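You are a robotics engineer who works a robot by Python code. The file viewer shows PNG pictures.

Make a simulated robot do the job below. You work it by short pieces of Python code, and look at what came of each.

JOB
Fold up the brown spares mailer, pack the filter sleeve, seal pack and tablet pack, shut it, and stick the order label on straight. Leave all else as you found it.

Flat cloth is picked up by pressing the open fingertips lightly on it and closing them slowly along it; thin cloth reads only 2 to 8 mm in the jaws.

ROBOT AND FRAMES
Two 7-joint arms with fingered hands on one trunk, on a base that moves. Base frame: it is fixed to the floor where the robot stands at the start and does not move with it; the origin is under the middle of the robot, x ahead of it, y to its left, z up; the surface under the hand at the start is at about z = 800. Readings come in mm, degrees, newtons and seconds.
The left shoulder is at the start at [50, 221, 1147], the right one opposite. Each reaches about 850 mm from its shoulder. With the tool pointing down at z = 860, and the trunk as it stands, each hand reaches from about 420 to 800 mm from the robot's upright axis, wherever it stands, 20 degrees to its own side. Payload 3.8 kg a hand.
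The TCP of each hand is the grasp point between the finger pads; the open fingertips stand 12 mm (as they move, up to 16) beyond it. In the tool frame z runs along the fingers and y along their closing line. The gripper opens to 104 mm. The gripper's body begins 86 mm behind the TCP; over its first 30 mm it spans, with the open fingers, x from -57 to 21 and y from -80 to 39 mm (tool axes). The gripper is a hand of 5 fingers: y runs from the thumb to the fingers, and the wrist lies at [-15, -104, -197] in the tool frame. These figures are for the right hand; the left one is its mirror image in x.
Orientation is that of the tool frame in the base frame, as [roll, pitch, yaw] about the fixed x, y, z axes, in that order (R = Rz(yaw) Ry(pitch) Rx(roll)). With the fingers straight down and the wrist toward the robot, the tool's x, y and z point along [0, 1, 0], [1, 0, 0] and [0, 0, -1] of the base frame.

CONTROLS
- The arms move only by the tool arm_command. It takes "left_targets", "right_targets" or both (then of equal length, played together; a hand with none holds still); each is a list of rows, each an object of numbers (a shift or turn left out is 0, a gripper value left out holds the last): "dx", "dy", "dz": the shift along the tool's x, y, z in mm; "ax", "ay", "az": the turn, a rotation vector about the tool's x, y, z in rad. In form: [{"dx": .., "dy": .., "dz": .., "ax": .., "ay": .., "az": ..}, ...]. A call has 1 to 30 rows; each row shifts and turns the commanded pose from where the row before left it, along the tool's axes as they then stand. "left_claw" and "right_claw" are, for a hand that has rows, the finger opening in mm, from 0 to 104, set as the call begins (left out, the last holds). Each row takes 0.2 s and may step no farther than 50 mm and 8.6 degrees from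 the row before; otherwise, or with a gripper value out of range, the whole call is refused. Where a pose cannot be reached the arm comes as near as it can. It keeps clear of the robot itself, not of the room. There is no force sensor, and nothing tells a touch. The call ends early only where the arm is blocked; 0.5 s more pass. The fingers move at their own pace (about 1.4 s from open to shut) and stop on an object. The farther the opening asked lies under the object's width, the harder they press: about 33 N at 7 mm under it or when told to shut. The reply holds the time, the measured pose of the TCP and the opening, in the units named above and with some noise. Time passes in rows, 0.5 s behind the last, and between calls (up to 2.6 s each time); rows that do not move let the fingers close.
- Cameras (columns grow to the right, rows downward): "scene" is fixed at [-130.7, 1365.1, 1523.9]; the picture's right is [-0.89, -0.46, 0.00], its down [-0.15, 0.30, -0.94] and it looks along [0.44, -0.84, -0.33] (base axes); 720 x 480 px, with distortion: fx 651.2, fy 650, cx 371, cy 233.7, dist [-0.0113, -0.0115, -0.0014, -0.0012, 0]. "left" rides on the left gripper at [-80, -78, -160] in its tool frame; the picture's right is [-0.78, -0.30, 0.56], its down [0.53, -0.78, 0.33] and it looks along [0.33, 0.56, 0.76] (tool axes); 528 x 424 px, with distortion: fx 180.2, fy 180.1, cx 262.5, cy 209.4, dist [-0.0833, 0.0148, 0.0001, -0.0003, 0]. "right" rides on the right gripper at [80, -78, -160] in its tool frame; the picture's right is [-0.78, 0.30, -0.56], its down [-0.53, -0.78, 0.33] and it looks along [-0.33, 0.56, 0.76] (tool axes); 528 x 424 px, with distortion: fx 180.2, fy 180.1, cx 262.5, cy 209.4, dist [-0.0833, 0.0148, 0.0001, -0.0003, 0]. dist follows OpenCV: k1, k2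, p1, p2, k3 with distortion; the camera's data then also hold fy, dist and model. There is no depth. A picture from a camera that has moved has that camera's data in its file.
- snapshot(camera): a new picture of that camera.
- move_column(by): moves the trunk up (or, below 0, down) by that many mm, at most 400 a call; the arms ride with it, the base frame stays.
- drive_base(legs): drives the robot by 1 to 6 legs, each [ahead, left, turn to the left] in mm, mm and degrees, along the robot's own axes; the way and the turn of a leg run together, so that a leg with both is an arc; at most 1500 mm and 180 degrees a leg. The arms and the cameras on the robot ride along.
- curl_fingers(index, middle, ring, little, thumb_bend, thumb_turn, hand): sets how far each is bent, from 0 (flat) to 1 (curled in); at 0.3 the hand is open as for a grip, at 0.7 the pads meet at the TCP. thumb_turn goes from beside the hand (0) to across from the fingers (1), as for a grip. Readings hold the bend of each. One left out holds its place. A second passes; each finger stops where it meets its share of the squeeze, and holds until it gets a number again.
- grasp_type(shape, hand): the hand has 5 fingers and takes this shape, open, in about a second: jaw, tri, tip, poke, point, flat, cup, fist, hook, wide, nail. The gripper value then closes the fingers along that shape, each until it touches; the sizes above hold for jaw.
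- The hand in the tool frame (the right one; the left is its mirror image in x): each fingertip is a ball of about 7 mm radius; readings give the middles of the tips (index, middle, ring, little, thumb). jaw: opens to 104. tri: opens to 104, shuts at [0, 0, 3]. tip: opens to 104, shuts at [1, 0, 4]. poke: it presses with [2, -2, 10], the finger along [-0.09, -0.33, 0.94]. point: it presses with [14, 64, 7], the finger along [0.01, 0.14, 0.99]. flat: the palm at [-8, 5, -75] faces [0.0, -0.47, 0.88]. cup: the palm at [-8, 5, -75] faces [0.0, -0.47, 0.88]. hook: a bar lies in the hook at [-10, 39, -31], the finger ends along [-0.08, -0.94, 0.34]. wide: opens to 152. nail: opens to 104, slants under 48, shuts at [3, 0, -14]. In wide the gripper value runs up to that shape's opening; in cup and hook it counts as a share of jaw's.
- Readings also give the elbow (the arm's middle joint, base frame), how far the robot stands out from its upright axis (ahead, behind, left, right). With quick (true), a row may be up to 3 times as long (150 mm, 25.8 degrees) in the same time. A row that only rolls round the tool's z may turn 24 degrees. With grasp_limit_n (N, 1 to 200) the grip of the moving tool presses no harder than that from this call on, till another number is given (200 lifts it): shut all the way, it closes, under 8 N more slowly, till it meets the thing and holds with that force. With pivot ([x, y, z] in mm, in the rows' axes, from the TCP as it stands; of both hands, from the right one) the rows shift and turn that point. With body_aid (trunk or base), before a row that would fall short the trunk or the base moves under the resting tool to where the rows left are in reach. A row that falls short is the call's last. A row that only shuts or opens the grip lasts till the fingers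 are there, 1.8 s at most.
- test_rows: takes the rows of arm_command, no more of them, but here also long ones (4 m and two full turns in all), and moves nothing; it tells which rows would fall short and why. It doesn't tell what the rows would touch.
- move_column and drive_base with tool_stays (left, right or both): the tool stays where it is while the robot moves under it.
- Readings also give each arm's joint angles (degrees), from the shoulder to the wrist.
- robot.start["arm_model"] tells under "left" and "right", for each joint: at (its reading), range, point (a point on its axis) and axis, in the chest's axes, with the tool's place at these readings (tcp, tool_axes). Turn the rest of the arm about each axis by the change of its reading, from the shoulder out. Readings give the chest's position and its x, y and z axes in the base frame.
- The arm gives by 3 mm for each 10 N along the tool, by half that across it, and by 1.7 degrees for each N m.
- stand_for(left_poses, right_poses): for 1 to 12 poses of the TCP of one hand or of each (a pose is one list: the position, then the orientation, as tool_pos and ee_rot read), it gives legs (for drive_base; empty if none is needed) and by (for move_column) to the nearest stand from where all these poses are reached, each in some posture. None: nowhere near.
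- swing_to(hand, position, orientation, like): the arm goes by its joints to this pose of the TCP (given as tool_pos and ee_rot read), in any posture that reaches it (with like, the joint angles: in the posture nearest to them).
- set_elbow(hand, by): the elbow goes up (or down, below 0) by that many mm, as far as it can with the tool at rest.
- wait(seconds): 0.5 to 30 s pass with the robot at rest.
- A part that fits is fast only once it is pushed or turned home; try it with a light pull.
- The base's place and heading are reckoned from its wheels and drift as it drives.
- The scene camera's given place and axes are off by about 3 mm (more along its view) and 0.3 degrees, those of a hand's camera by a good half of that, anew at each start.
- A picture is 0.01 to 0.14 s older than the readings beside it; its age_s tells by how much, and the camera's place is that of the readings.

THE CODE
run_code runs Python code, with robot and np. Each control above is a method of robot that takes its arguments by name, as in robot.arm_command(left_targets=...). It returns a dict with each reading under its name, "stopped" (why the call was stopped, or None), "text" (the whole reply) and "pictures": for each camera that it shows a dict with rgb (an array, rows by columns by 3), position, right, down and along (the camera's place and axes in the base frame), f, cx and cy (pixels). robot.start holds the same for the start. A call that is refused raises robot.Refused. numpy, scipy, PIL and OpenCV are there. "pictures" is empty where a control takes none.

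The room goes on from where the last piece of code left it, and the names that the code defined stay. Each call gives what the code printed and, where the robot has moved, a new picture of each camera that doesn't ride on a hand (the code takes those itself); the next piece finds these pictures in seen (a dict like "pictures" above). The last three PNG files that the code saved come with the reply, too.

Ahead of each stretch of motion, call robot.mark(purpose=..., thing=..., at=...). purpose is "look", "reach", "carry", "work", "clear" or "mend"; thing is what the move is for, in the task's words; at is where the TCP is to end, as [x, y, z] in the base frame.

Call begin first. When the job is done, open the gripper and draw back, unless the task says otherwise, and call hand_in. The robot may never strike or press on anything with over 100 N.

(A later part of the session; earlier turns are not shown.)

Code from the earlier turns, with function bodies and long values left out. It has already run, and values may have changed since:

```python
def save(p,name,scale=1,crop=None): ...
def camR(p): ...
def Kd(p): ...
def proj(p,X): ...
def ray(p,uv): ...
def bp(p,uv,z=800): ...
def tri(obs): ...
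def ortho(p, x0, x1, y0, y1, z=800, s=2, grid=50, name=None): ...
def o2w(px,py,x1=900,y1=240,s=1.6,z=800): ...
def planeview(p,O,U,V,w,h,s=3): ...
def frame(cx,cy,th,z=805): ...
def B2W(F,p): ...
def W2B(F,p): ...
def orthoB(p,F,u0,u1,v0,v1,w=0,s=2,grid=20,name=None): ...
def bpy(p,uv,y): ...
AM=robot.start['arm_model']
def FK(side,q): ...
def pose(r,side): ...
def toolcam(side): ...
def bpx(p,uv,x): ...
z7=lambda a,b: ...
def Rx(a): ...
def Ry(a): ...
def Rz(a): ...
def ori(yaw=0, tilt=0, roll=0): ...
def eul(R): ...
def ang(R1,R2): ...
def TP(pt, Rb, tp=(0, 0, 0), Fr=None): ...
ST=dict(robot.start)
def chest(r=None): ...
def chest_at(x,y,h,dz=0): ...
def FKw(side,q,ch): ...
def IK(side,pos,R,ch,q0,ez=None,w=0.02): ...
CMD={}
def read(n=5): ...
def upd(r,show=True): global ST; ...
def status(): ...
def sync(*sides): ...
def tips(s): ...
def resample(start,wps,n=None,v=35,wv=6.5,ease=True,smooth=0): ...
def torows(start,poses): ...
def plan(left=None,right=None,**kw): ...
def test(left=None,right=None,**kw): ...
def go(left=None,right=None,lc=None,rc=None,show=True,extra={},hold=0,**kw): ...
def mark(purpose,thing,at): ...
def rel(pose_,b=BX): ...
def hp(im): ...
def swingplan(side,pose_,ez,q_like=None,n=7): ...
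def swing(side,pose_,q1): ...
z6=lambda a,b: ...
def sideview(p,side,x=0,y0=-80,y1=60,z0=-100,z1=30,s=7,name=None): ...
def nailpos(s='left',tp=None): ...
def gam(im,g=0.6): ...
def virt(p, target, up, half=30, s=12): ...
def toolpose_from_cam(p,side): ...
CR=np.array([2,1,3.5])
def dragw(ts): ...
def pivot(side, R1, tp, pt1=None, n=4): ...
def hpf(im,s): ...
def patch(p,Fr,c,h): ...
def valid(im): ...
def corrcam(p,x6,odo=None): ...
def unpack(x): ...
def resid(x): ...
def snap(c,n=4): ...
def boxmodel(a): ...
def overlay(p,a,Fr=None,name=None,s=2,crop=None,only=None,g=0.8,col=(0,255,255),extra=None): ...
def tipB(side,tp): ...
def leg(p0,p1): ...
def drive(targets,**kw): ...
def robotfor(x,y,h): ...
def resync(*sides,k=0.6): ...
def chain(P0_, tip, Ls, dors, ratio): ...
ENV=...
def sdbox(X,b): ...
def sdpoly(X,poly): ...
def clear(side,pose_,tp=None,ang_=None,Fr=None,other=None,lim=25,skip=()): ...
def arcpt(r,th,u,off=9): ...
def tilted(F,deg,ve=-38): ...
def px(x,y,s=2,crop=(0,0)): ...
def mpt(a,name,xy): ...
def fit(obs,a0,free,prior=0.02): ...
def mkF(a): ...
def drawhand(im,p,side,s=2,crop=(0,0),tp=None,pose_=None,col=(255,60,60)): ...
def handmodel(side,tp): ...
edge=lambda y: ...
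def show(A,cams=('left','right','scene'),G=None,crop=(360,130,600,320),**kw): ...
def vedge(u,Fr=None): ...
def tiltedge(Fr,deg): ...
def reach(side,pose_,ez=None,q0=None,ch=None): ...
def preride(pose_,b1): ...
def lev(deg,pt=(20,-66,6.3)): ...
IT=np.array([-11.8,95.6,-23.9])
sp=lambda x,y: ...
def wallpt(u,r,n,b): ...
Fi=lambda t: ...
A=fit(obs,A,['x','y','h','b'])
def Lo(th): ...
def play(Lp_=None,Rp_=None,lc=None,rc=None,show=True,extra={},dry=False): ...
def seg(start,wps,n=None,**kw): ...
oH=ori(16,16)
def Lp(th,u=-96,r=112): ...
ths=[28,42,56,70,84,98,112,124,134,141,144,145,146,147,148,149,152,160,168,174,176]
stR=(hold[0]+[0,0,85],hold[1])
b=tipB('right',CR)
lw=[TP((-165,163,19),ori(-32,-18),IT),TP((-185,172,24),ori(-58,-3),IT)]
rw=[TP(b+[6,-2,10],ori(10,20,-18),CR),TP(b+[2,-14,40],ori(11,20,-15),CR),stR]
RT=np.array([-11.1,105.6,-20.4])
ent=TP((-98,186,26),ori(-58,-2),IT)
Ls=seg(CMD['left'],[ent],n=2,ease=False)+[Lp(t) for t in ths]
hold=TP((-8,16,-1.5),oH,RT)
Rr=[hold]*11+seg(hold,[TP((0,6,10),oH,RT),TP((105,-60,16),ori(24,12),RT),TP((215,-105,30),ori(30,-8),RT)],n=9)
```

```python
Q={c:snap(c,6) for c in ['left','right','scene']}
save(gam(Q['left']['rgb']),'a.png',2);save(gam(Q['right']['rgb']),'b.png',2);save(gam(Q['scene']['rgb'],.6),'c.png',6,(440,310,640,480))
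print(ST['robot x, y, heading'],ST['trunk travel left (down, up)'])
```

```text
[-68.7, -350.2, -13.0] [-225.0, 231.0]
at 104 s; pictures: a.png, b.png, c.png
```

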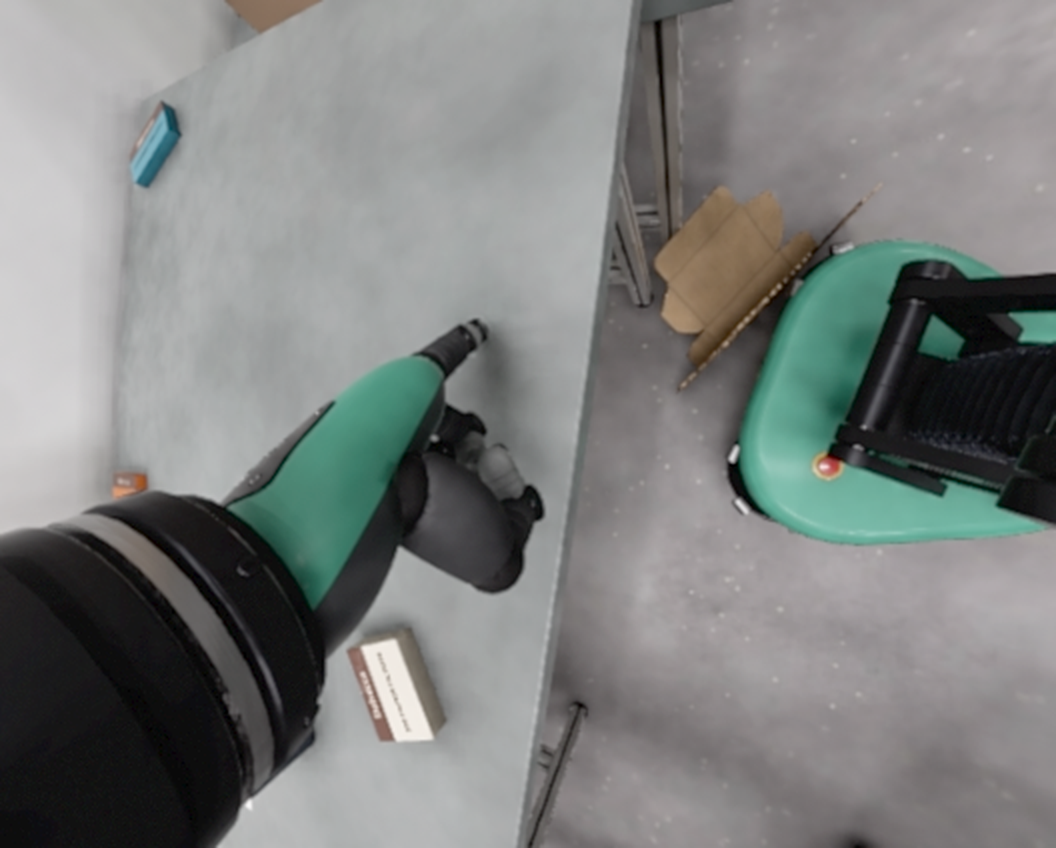

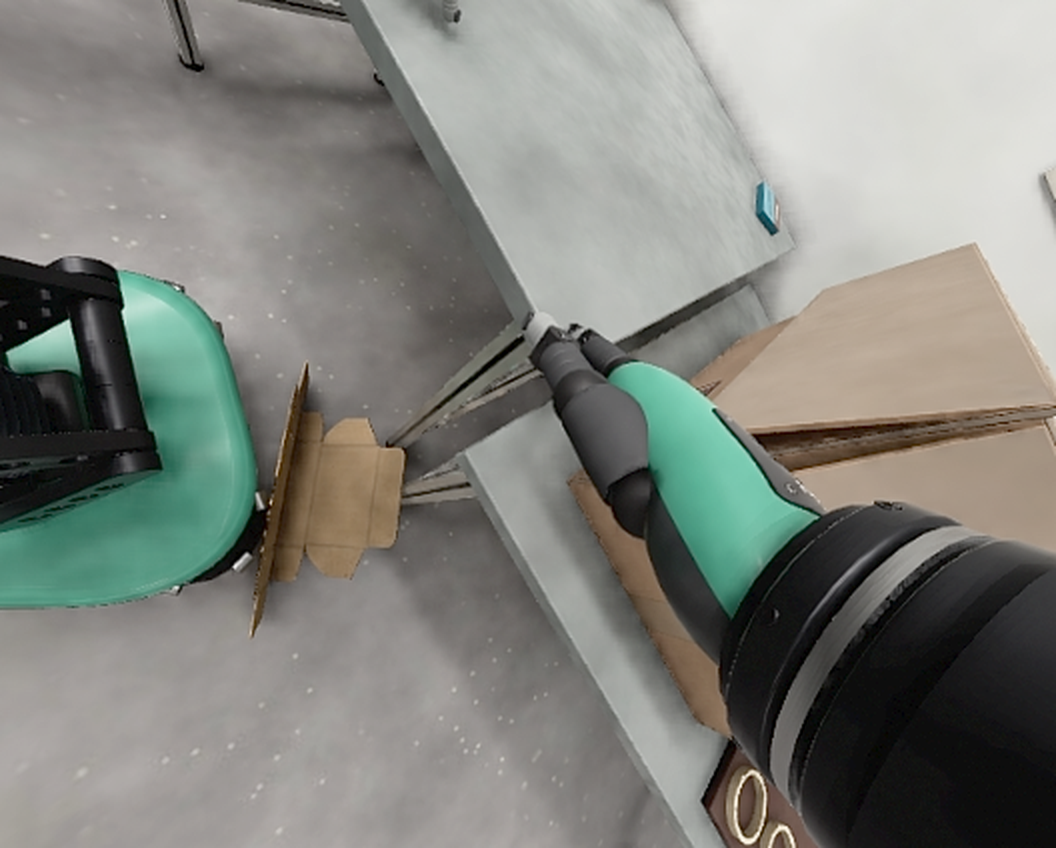

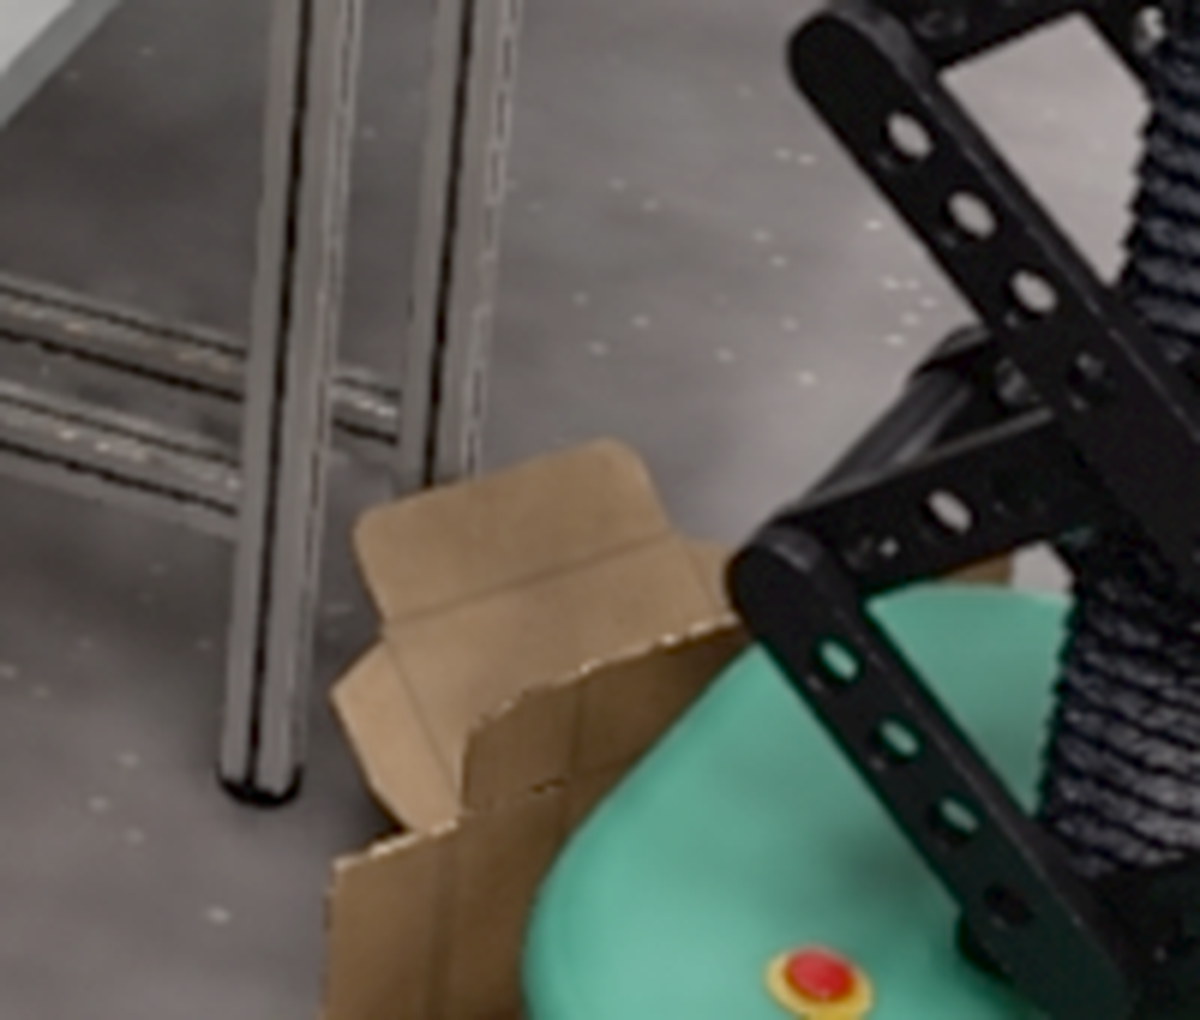

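```python
import inspect
Q={c:snap(c,3) for c in ['left','right','scene']}
save(Q['left'],'l.png',2); save(Q['right'],'r.png',2); save(Q['scene'],'s.png',2)
status()
```

```text
left box [-177.   -87.2   29.4] err [ 0.9 -1.  -0.5] aerr [ 0.2 -0.4  0. ] w 80.9 elbow [227.5, 67.0, 1098.7] q [ 78.  65. -84. 120.  72. -71.  19.]
right box [ 260.1 -202.    23.6] err [ 1.   1.6 -0.9] aerr [0.  0.1 0.4] w 0.0 elbow [-96.0, -868.9, 1132.7] q [ 75.  88. -88. 129.  75. -45.   1.]
at 104 s; pictures: l.png, r.png, s.png
```

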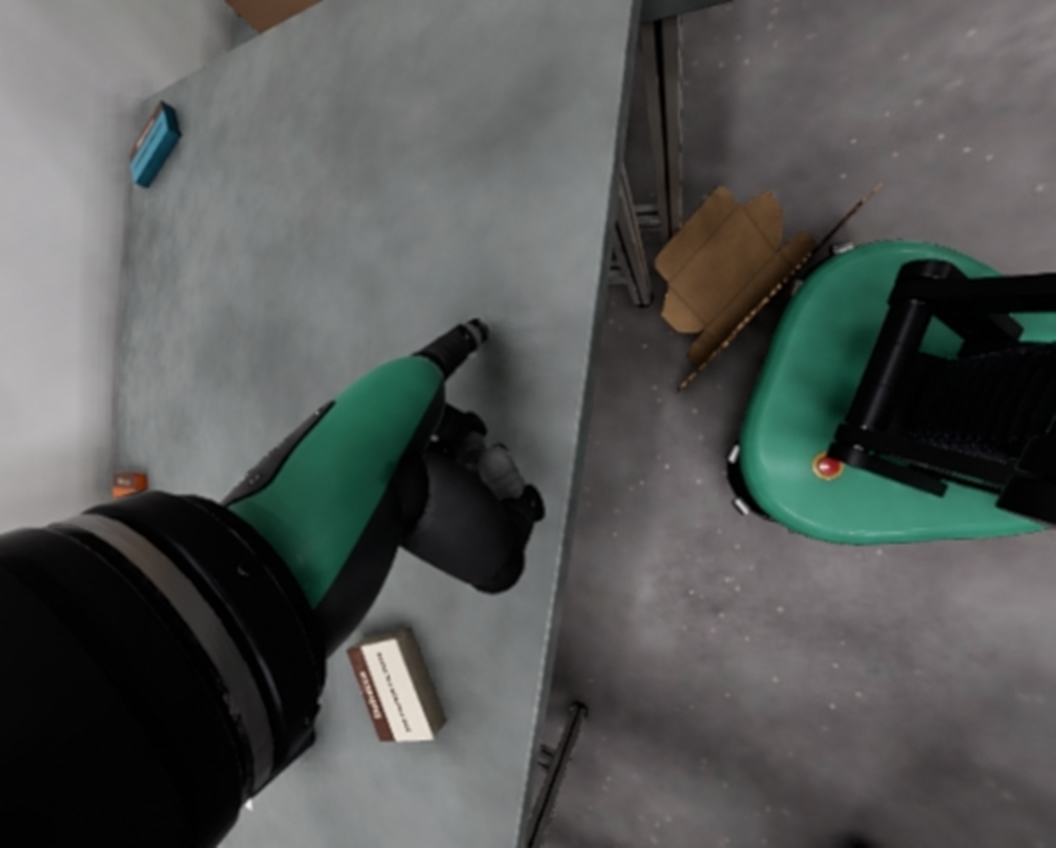

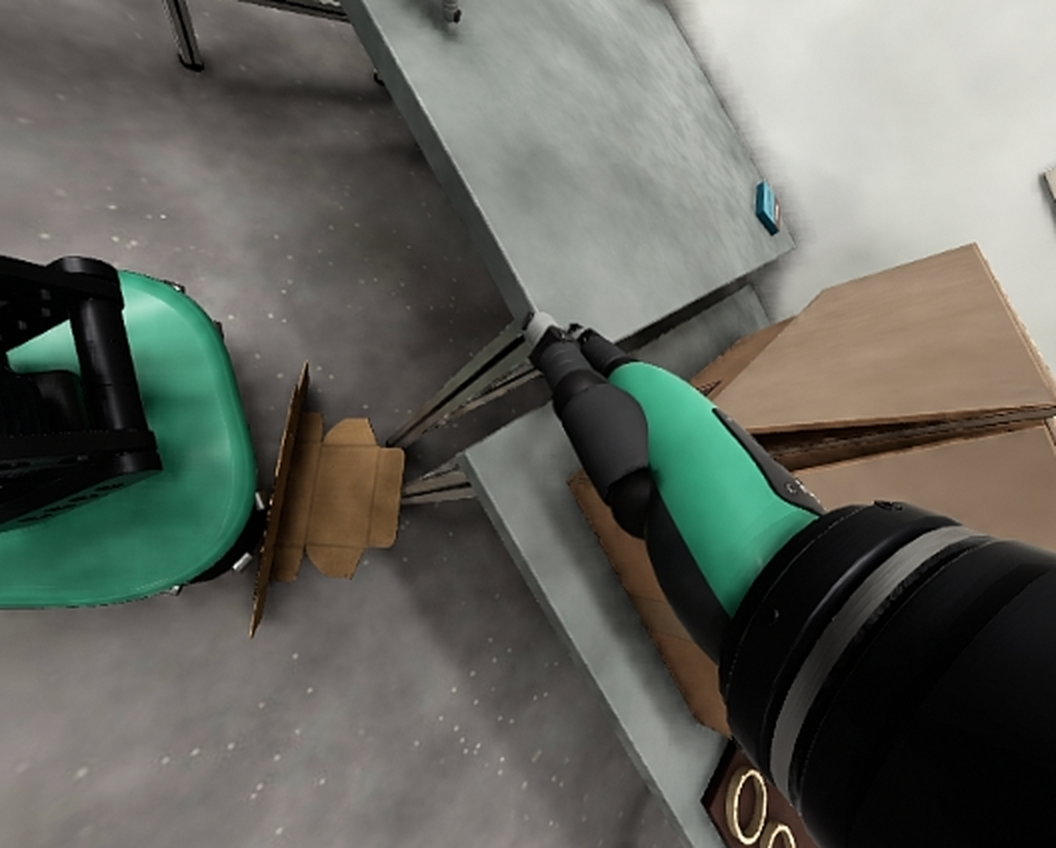

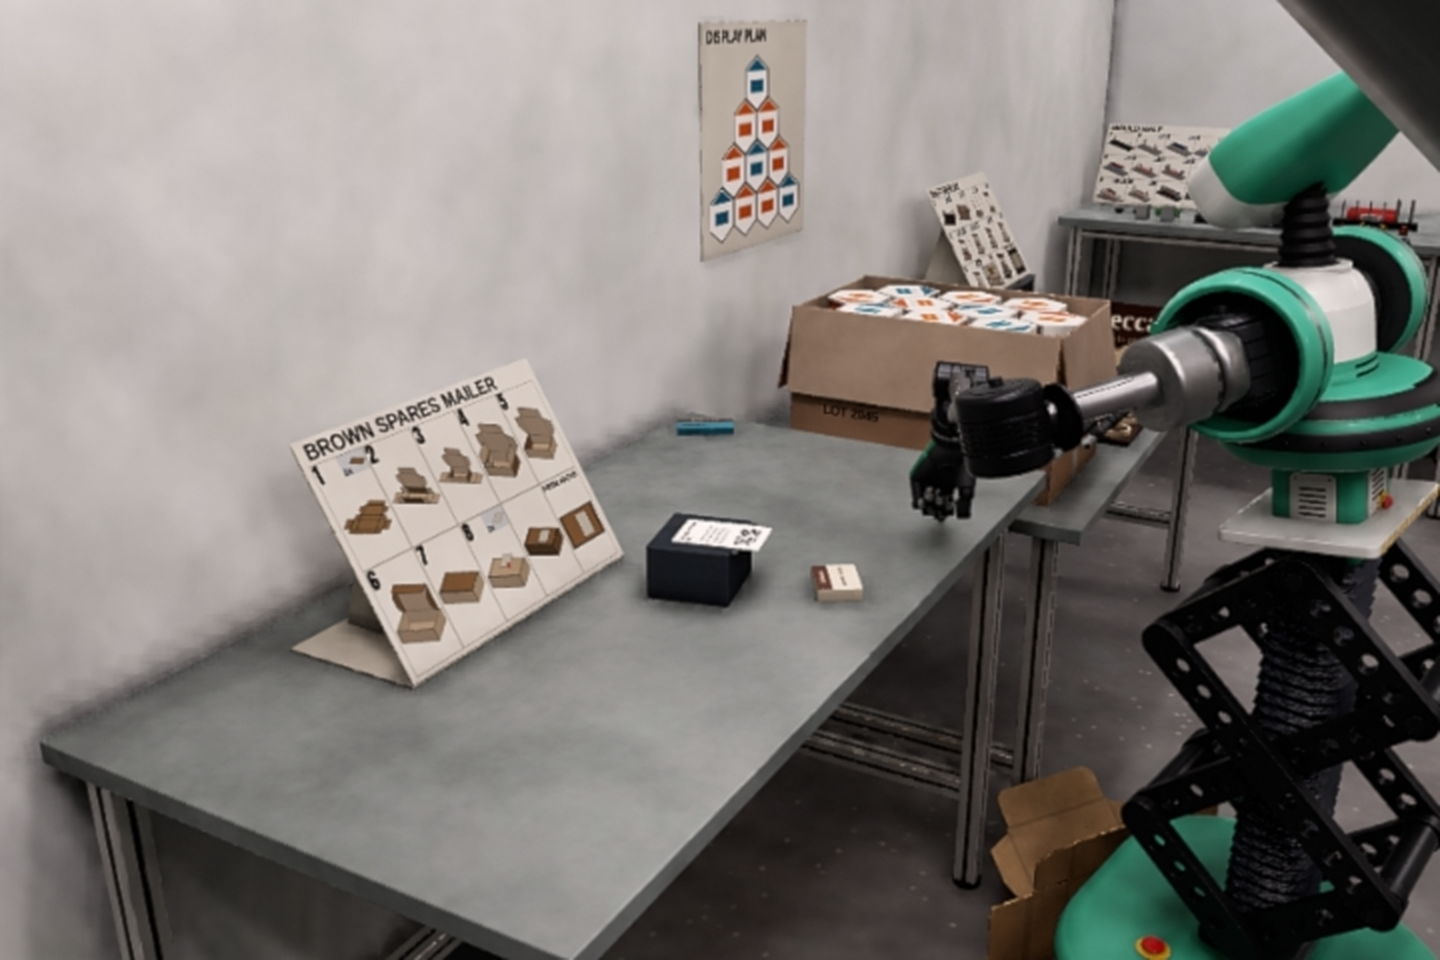

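```python
Q={c:snap(c,8) for c in ['left','right','scene']}
save(gam(Q['left']['rgb'],0.7),'l.png',7,(310,75,455,215)); save(gam(Q['right']['rgb'],0.7),'r.png',6,(95,165,245,335)); save(gam(Q['scene']['rgb'],0.6),'s.png',8,(470,370,620,480))
```

```text
at 104 s; pictures: l.png, r.png, s.png
```

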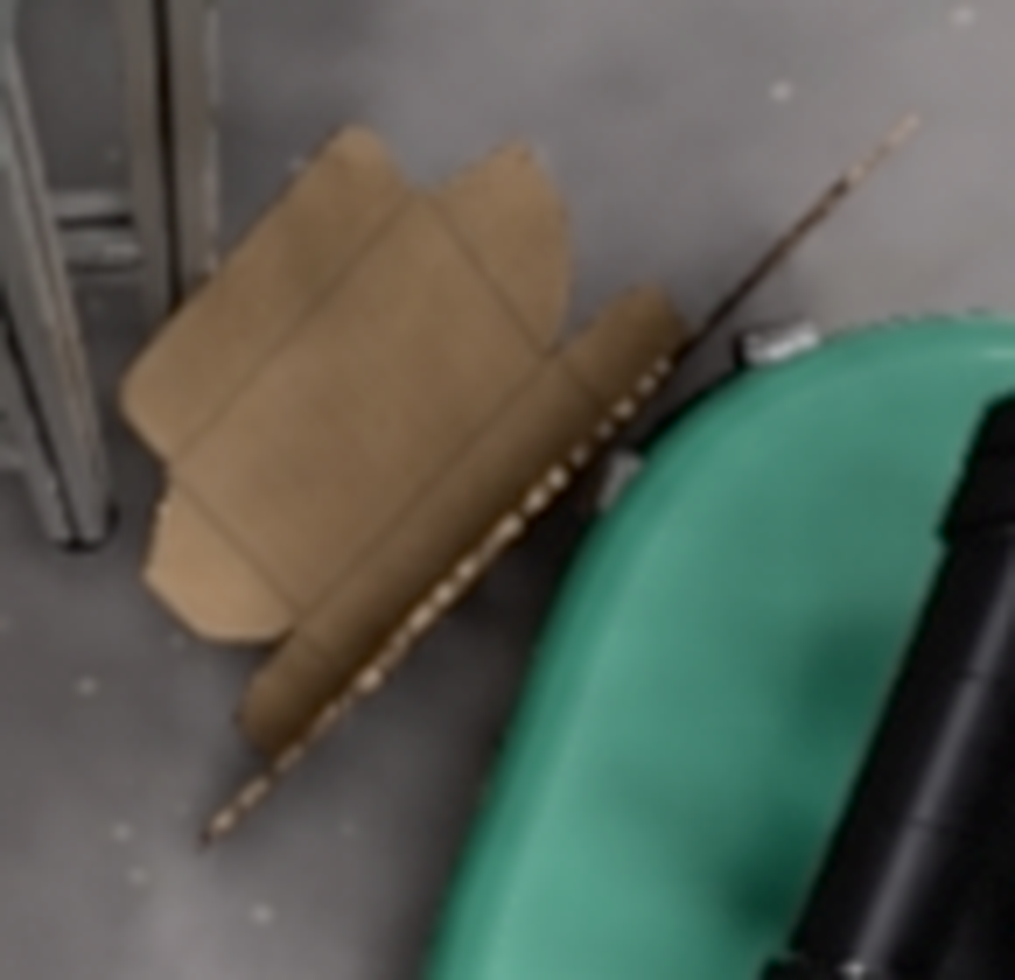

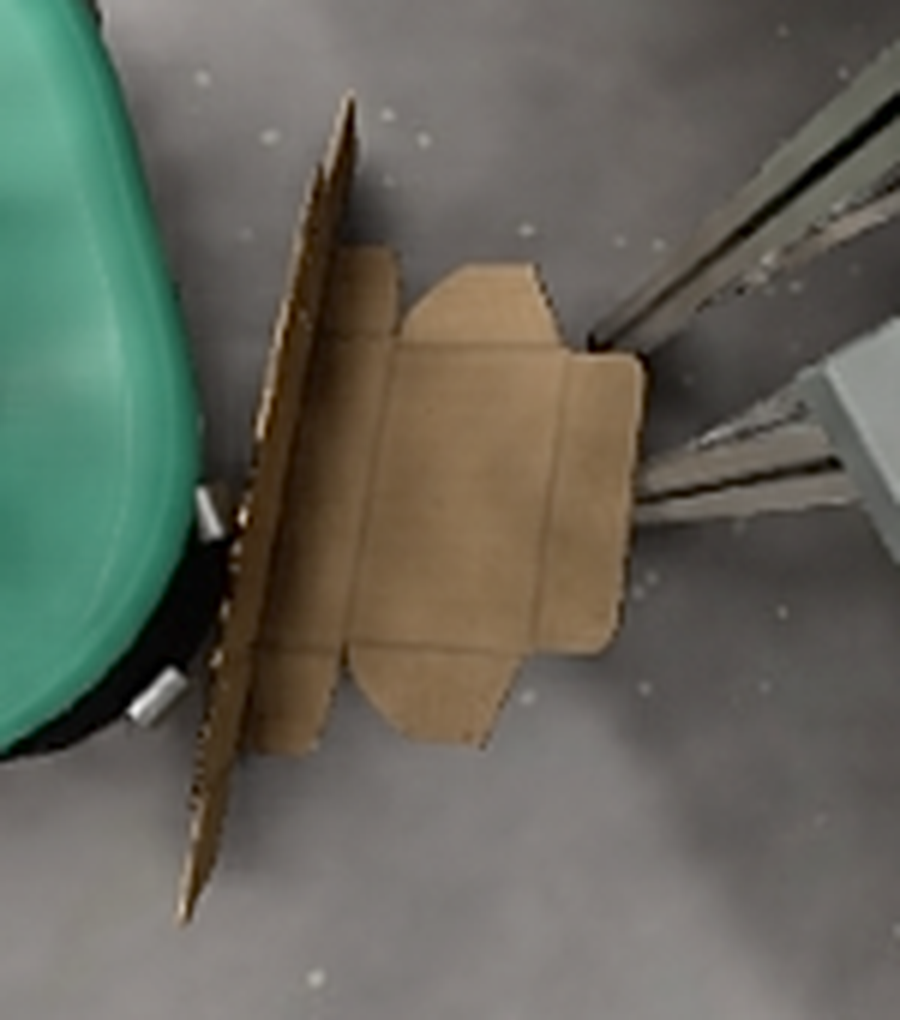

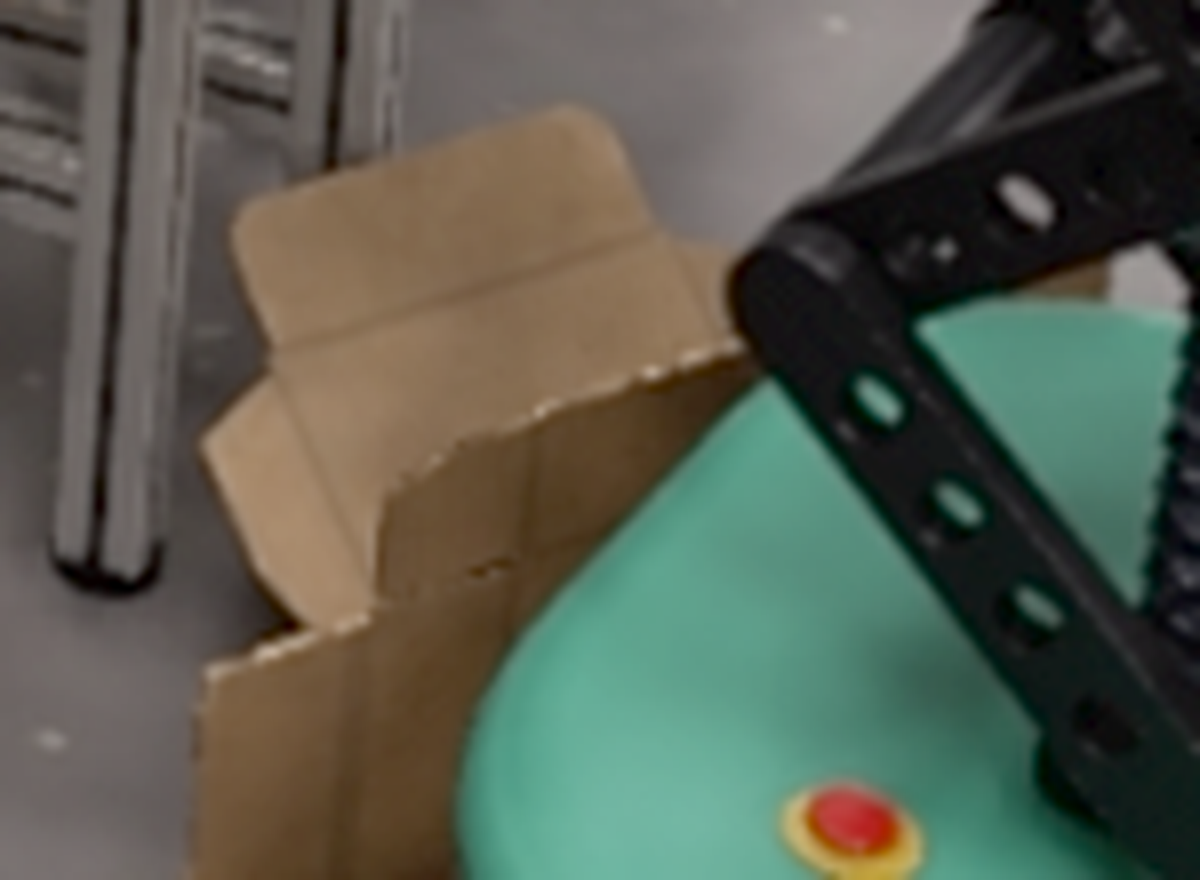

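```python
pl=lambda x,y:px(x,y,7,(310,75)); pr=lambda x,y:px(x,y,6,(95,165)); ps=lambda x,y:px(x,y,8,(470,370))
L_,R_,S_=Q['left'],Q['right'],Q['scene']
obs=[(L_,pl(420,190),'lid',(111,152)),(L_,pl(165,468),'lid',(-111,152)),(L_,pl(553,353),'lid',(111,0)),(L_,pl(303,615),'lid',(-111,0)),(L_,pl(525,143),'dR',(126,63)),(L_,pl(145,570),'dL',(126,63)),(L_,pl(918,120),'iR',(-73,71)),(L_,pl(200,845),'iL',(-73,71)),
(R_,pr(400,343),'lid',(-111,0)),(R_,pr(347,648),'lid',(111,0)),(R_,pr(568,350),'lid',(-111,152)),(R_,pr(530,652),'lid',(111,152)),(R_,pr(533,263),'dL',(126,63)),(R_,pr(485,746),'dR',(126,63)),(R_,pr(350,92),'iL',(-73,71)),(R_,pr(183,922),'iR',(-73,71)),
(S_,ps(272,362),'lid',(-111,152)),(S_,ps(660,232),'lid',(111,152)),(S_,ps(200,445),'dL',(126,63)),(S_,ps(208,672),'iL',(-73,71)),(S_,ps(378,600),'fL',(3,74))]
A=fit(obs,dict(x=200,y=-600,h=-40,z=80,px=-75,py=0,b=60,lid=0,dL=18,dR=0,t=0),['x','y','h','z','px','py','b','lid','dL','dR'])
G=mkF(A)
for k in ['f','t','iL','iR','base']: print(k,B2W(G,boxmodel(A)[0][k]).round(0).tolist())
overlay(L_,A,G,'a.png',7,(310,75,455,215)); overlay(R_,A,G,'b.png',6,(95,165,245,335)); overlay(S_,A,G,'c.png',8,(470,370,620,480));
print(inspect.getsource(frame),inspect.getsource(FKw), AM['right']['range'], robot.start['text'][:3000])
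```

```text
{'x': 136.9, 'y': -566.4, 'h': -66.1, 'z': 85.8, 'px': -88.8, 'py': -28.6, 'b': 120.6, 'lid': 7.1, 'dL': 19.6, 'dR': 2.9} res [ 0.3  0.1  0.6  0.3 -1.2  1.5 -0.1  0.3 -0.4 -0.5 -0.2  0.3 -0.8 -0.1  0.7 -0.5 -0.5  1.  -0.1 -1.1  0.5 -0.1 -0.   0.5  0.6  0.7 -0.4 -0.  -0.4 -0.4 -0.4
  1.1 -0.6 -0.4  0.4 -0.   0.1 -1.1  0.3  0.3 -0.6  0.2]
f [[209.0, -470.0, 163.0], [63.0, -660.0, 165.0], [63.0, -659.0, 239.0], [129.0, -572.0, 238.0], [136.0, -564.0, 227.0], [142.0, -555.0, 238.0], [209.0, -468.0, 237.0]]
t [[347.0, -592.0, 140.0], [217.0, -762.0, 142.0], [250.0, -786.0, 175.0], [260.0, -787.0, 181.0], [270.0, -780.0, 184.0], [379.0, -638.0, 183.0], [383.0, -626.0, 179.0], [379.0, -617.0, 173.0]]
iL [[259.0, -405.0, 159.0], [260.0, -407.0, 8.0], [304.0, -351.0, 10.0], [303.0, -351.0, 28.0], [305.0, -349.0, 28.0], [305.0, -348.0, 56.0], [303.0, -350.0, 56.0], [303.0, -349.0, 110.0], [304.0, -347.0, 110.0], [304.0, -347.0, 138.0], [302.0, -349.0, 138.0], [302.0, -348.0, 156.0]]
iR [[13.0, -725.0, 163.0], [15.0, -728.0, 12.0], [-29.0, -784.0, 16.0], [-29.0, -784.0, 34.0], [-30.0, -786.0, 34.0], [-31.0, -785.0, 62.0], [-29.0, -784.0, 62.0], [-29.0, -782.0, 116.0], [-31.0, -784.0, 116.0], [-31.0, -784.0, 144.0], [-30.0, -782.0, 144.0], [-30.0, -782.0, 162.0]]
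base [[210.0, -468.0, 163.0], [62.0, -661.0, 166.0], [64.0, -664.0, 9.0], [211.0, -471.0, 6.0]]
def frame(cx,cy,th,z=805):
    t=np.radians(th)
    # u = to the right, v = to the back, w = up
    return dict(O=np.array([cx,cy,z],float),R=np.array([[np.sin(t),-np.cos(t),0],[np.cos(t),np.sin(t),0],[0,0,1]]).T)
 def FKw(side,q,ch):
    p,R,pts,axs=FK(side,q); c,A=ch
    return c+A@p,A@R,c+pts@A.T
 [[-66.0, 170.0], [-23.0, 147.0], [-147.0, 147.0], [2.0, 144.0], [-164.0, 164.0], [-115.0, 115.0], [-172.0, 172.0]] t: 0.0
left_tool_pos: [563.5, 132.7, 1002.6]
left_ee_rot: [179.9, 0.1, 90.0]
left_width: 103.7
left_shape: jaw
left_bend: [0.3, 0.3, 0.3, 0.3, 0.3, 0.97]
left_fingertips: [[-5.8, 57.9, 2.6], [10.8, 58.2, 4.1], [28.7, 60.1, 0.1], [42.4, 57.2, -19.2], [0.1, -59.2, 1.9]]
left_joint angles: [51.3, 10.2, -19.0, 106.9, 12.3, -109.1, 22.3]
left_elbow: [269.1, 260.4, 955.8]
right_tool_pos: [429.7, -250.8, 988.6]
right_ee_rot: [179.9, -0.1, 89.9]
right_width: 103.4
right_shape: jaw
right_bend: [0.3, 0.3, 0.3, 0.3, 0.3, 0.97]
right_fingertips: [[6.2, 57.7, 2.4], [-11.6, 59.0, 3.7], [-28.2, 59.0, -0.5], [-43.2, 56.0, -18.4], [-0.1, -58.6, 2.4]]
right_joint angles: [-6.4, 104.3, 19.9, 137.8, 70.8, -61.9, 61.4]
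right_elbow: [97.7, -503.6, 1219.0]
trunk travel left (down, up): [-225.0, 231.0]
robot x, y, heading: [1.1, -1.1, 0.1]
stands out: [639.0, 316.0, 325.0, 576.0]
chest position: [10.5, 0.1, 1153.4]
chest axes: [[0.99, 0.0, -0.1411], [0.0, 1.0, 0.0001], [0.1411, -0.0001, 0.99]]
at 104 s; pictures: a.png, b.png, c.png
```

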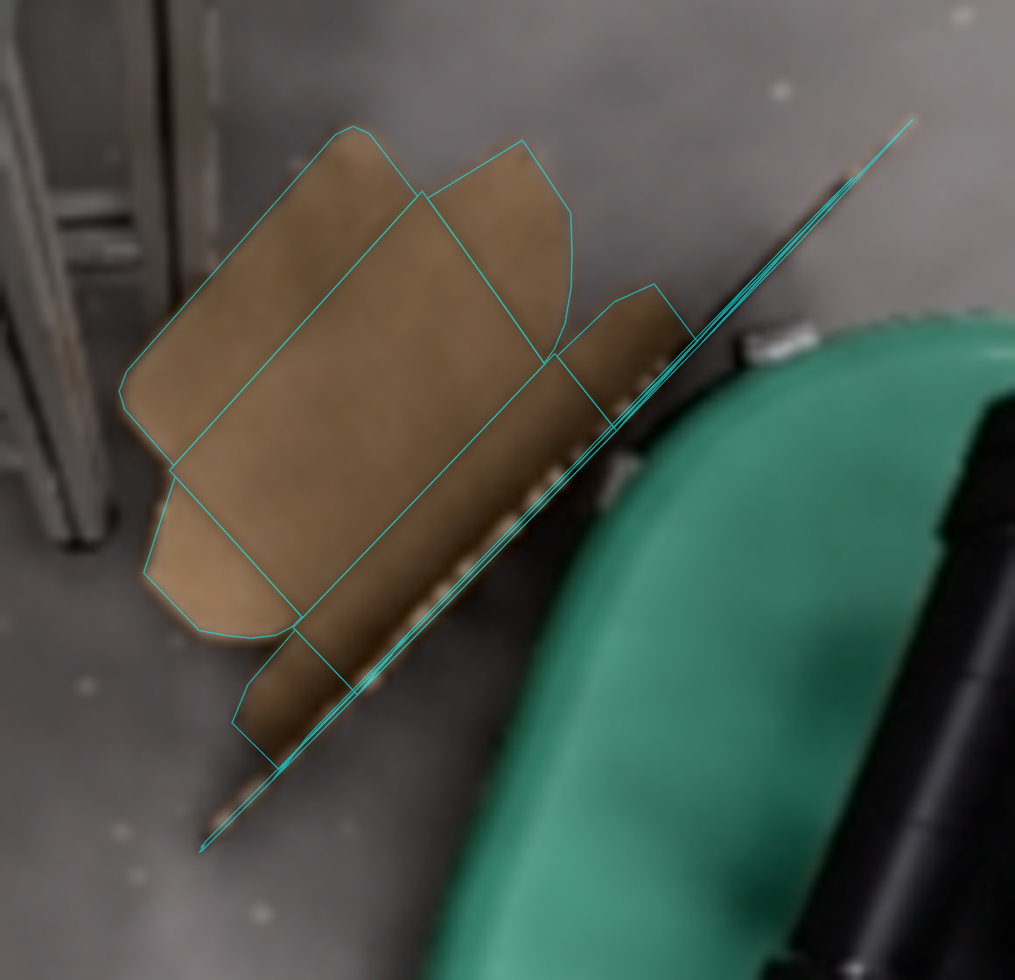

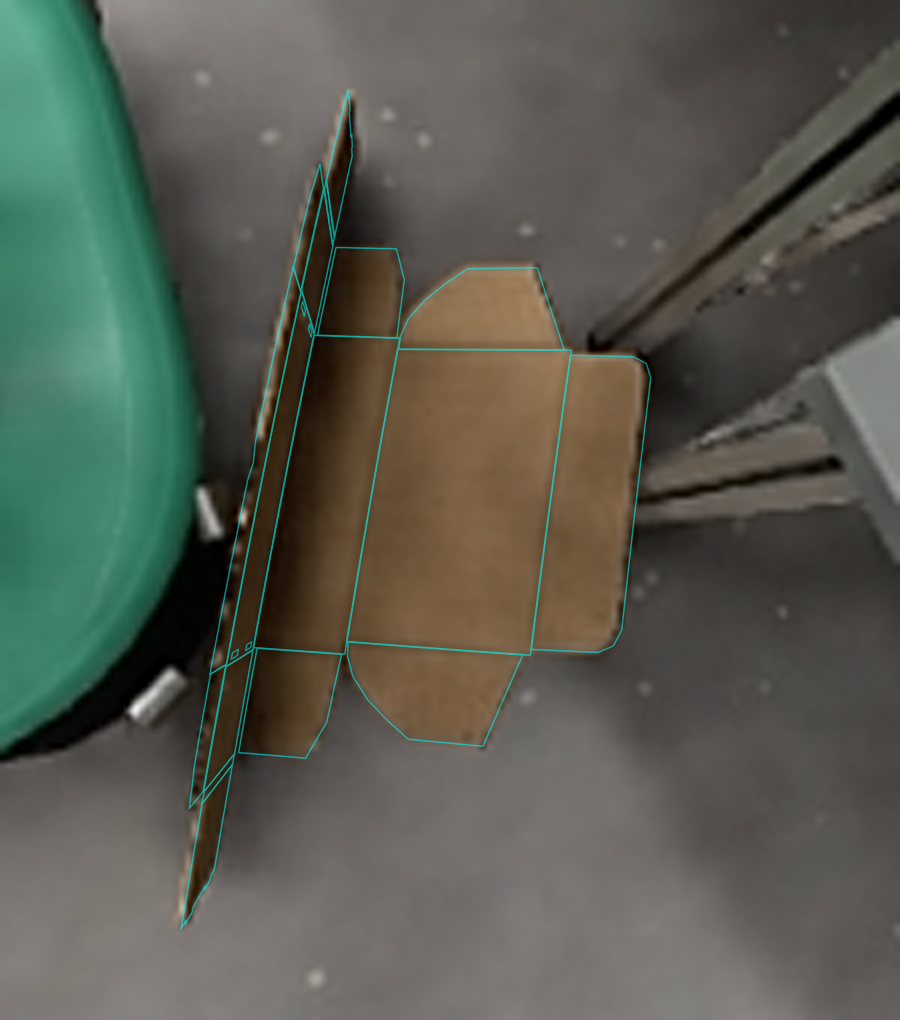

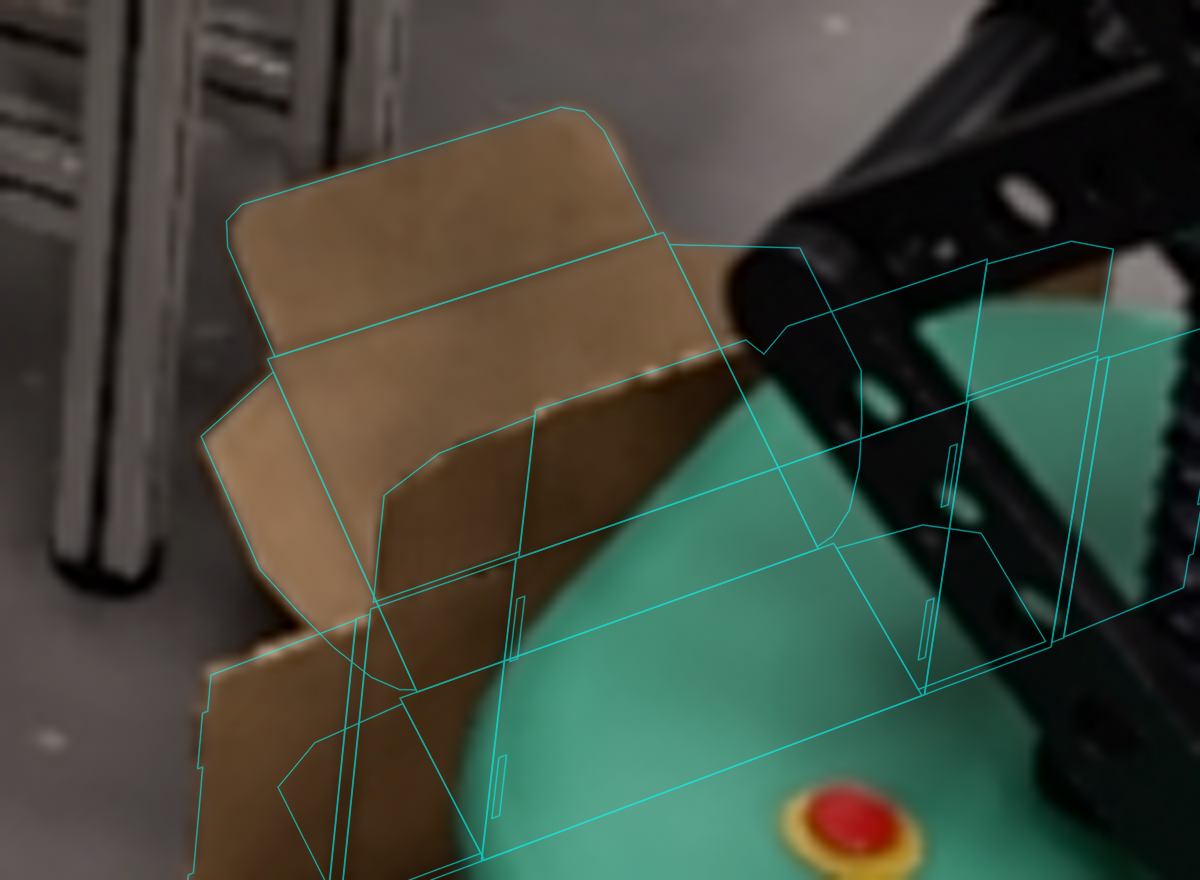

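```python
A0=dict(A); G0=mkF(A0)
print(G0['R'].round(3))
# standing frame: u along the hinge, v = inner normal (horizontal), w up
n=G0['R'][:,2]; hd=np.degrees(np.arctan2(n[1],n[0])); print('heading of inner normal',hd)
top=B2W(G0,mpt(A0,'f',(0,73.5))); print(top)
FS=frame(top[0],top[1],hd,top[2])
for u in (0,40,70):
  for roll in (0,20,40):
    for tilt in (0,-15):
        P=TP((u,0,-35),ori(0,tilt,roll),Fr=FS)
        r=robot.stand_for(right_poses=[list(map(float,P[0]))+list(map(float,eul(P[1])))])
        print(u,roll,tilt,{k:v for k,v in r.items() if k in('legs','by')}, reach('right',P,700,np.array([20,30,0,60,0,-30,0.]),chest_at(*ST['robot x, y, heading'],-225)))
print(r['text']); print(ST['trunk travel left (down, up)'],ST['chest position'],ST['chest axes'],ST['stands out'])
print(ENV)
```

```text
[[-0.6  0.   0.8]
 [-0.8 -0.  -0.6]
 [ 0.  -1.   0. ]]
heading of inner normal -37.467421282919936
[ 135.6 -563.5  237.8]
0 0 0 {'legs': [[0.0, 75.0, 0.0]], 'by': -200.0} q [-18 -23  15  71 -84 -11  76] e 0/0 el [-139. -451.  667.]
0 0 -15 {'legs': [[0.0, 75.0, 0.0]], 'by': -200.0} q [  45   27 -123   75    6  -51  138] e 0/0 el [  51. -720.  697.]
0 20 0 {'legs': [[0.0, 75.0, 0.0]], 'by': -200.0} q [-21  -5   2  69  -9   2  35] e 0/0 el [-178. -525.  655.]
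0 20 -15 {'legs': [], 'by': -200.0} q [  36   36 -115   73  -31  -36  165] e 0/0 el [   0. -748.  695.]
0 40 0 {'legs': [[-75.0, 0.0, 0.0]], 'by': -200.0} q [  31   24 -132   53  125   60   31] e 0/0 el [  -6. -694.  662.]
0 40 -15 {'legs': [], 'by': -200.0} q [  37   30 -132   57  111   44   41] e 0/0 el [   9. -724.  682.]
40 0 0 {'legs': [[0.0, 75.0, 0.0]], 'by': -200.0} q [-20 -23  20  74 -62  -5  53] e 0/0 el [-147. -451.  669.]
40 0 -15 {'legs': [[-75.0, 0.0, 0.0]], 'by': -200.0} q [  37   36 -113   78   -2  -50  133] e 0/0 el [   7. -747.  697.]
40 20 0 {'legs': [], 'by': -200.0} q [-24   4  -3  70  34   4   2] e 0/0 el [-198. -564.  659.]
40 20 -15 {'legs': [], 'by': -200.0} q [ 20  43 -92  74 -39 -29 155] e 0/0 el [ -65. -761.  695.]
40 40 0 {'legs': [], 'by': -200.0} q [ 15  33 -99  53  97  50  31] e 0/0 el [ -74. -716.  665.]
40 40 -15 {'legs': [], 'by': -200.0} q [-10  27 -31  56 164 -19 -87] e 0/0 el [-155. -678.  661.]
70 0 0 {'legs': [[0.0, 75.0, 0.0]], 'by': -200.0} q [  47   23 -144   75   -5  -67  164] e 0/0 el [  56. -708.  693.]
70 0 -15 {'legs': [], 'by': -200.0} q [ 27  42 -99  79  -8 -47 126] e 0/0 el [ -37. -761.  697.]
70 20 0 {'legs': [], 'by': -200.0} q [  20   40 -103   70  128   50   -7] e 0/0 el [ -64. -749.  685.]
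70 20 -15 {'legs': [], 'by': -200.0} q [  5  45 -69  74 -45 -21 146] e 0/0 el [-115. -756.  695.]
70 40 0 {'legs': [], 'by': -200.0} q [  8  36 -86  51  84  47  35] e 0/0 el [-101. -719.  668.]
70 40 -15 {'legs': [], 'by': -200.0} q [-11  28 -29  54 164 -23 -87] e 0/0 el [-159. -686.  665.]
legs: []
by: -200.0
[-225.0, 231.0] [-57.9, -353.7, 1151.7] [[0.9654, -0.2187, -0.1421], [0.221, 0.9753, 0.0], [0.1385, -0.0314, 0.9899]] [489.0, 330.0, 540.0, 579.0]
{'disp': ((636, 0, 838), (54, 57, 38), 12), 'label': ((609.5, -6, 877), (58, 38, 1), 12), 'sleeve': ((471, -67.5, 810), (28.5, 37.5, 10), 30), 'carton': ((622, -945, 880), (245, 205, 120), -1.4), 'table': ((700, 8, 788), (341, 655, 12.5), -1.4), 'orange': ((945, -112, 808), (40, 25, 8), 10), 'blue': ((945, -565, 808), (42, 25, 8), 38)}
at 104 s; pictures: scene
```

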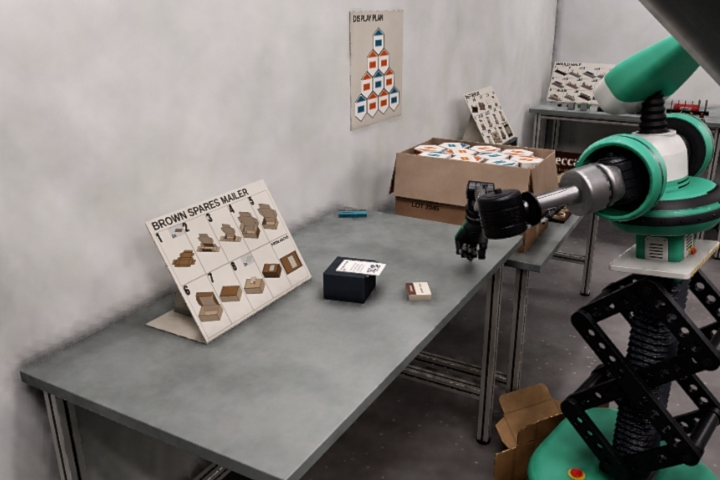

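```python
print('estop',tri([(L_,px(828,466)),(S_,px(1153,944))]))
# wheel marks
print('roller1',tri([(L_,pl(622,478)),(R_,pr(208,513))]))
print('roller2',tri([(L_,pl(780,342)),(R_,pr(157,697))]))
# neighbour table corner
print('ntable corner',tri([(R_,px(465,451)),(S_,px(1079,531))]))
# silhouettes of the green cover at assumed heights, in the standing frame
for z in (150,200,250):
    a=[W2B(FS,bp(L_,pl(*q),z))[:2].round(0).tolist() for q in [(470,830),(520,690),(580,545),(650,455),(750,372),(900,320)]]
    b=[W2B(FS,bp(R_,pr(*q),z))[:2].round(0).tolist() for q in [(135,150),(180,300),(200,450),(180,560),(120,660),(0,750)]]
    print(z,a,b)
ortho(L_,-300,500,-950,-100,200,1.2,100,'a.png'); ortho(R_,-300,500,-950,-100,200,1.2,100,'b.png');
```

```text
estop (array([  40. , -235.5,  269.1]), [array([-0.,  0.]), array([ 0., -0.])])
roller1 (array([  99. , -573.7,  177.1]), [array([0.1, 0. ]), array([ 0.1, -0. ])])
roller2 (array([  24.2, -656. ,  165.6]), [array([0., 0.]), array([ 0., -0.])])
ntable corner (array([ 288.2, -663. ,  698.6]), [array([ 0.4, -0.3]), array([0.2, 0.1])])
150 [[[-164.0, -104.0, -88.0]], [[-85.0, -67.0, -88.0]], [[-2.0, -32.0, -88.0]], [[61.0, -24.0, -88.0]], [[128.0, -32.0, -88.0]], [[194.0, -70.0, -88.0]]] [[[-200.0, -115.0, -88.0]], [[-105.0, -68.0, -88.0]], [[-9.0, -38.0, -88.0]], [[60.0, -36.0, -88.0]], [[122.0, -57.0, -88.0]], [[174.0, -108.0, -88.0]]]
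200 [[[-172.0, -100.0, -38.0]], [[-98.0, -65.0, -38.0]], [[-20.0, -32.0, -38.0]], [[39.0, -25.0, -38.0]], [[102.0, -32.0, -38.0]], [[164.0, -68.0, -38.0]]] [[[-186.0, -104.0, -38.0]], [[-96.0, -60.0, -38.0]], [[-6.0, -32.0, -38.0]], [[59.0, -30.0, -38.0]], [[117.0, -50.0, -38.0]], [[167.0, -98.0, -38.0]]]
250 [[[-181.0, -96.0, 12.0]], [[-112.0, -62.0, 12.0]], [[-38.0, -32.0, 12.0]], [[17.0, -25.0, 12.0]], [[76.0, -32.0, 12.0]], [[134.0, -65.0, 12.0]]] [[[-171.0, -93.0, 12.0]], [[-87.0, -52.0, 12.0]], [[-3.0, -25.0, 12.0]], [[59.0, -24.0, 12.0]], [[113.0, -43.0, 12.0]], [[159.0, -87.0, 12.0]]]
at 104 s; pictures: a.png, b.png
```

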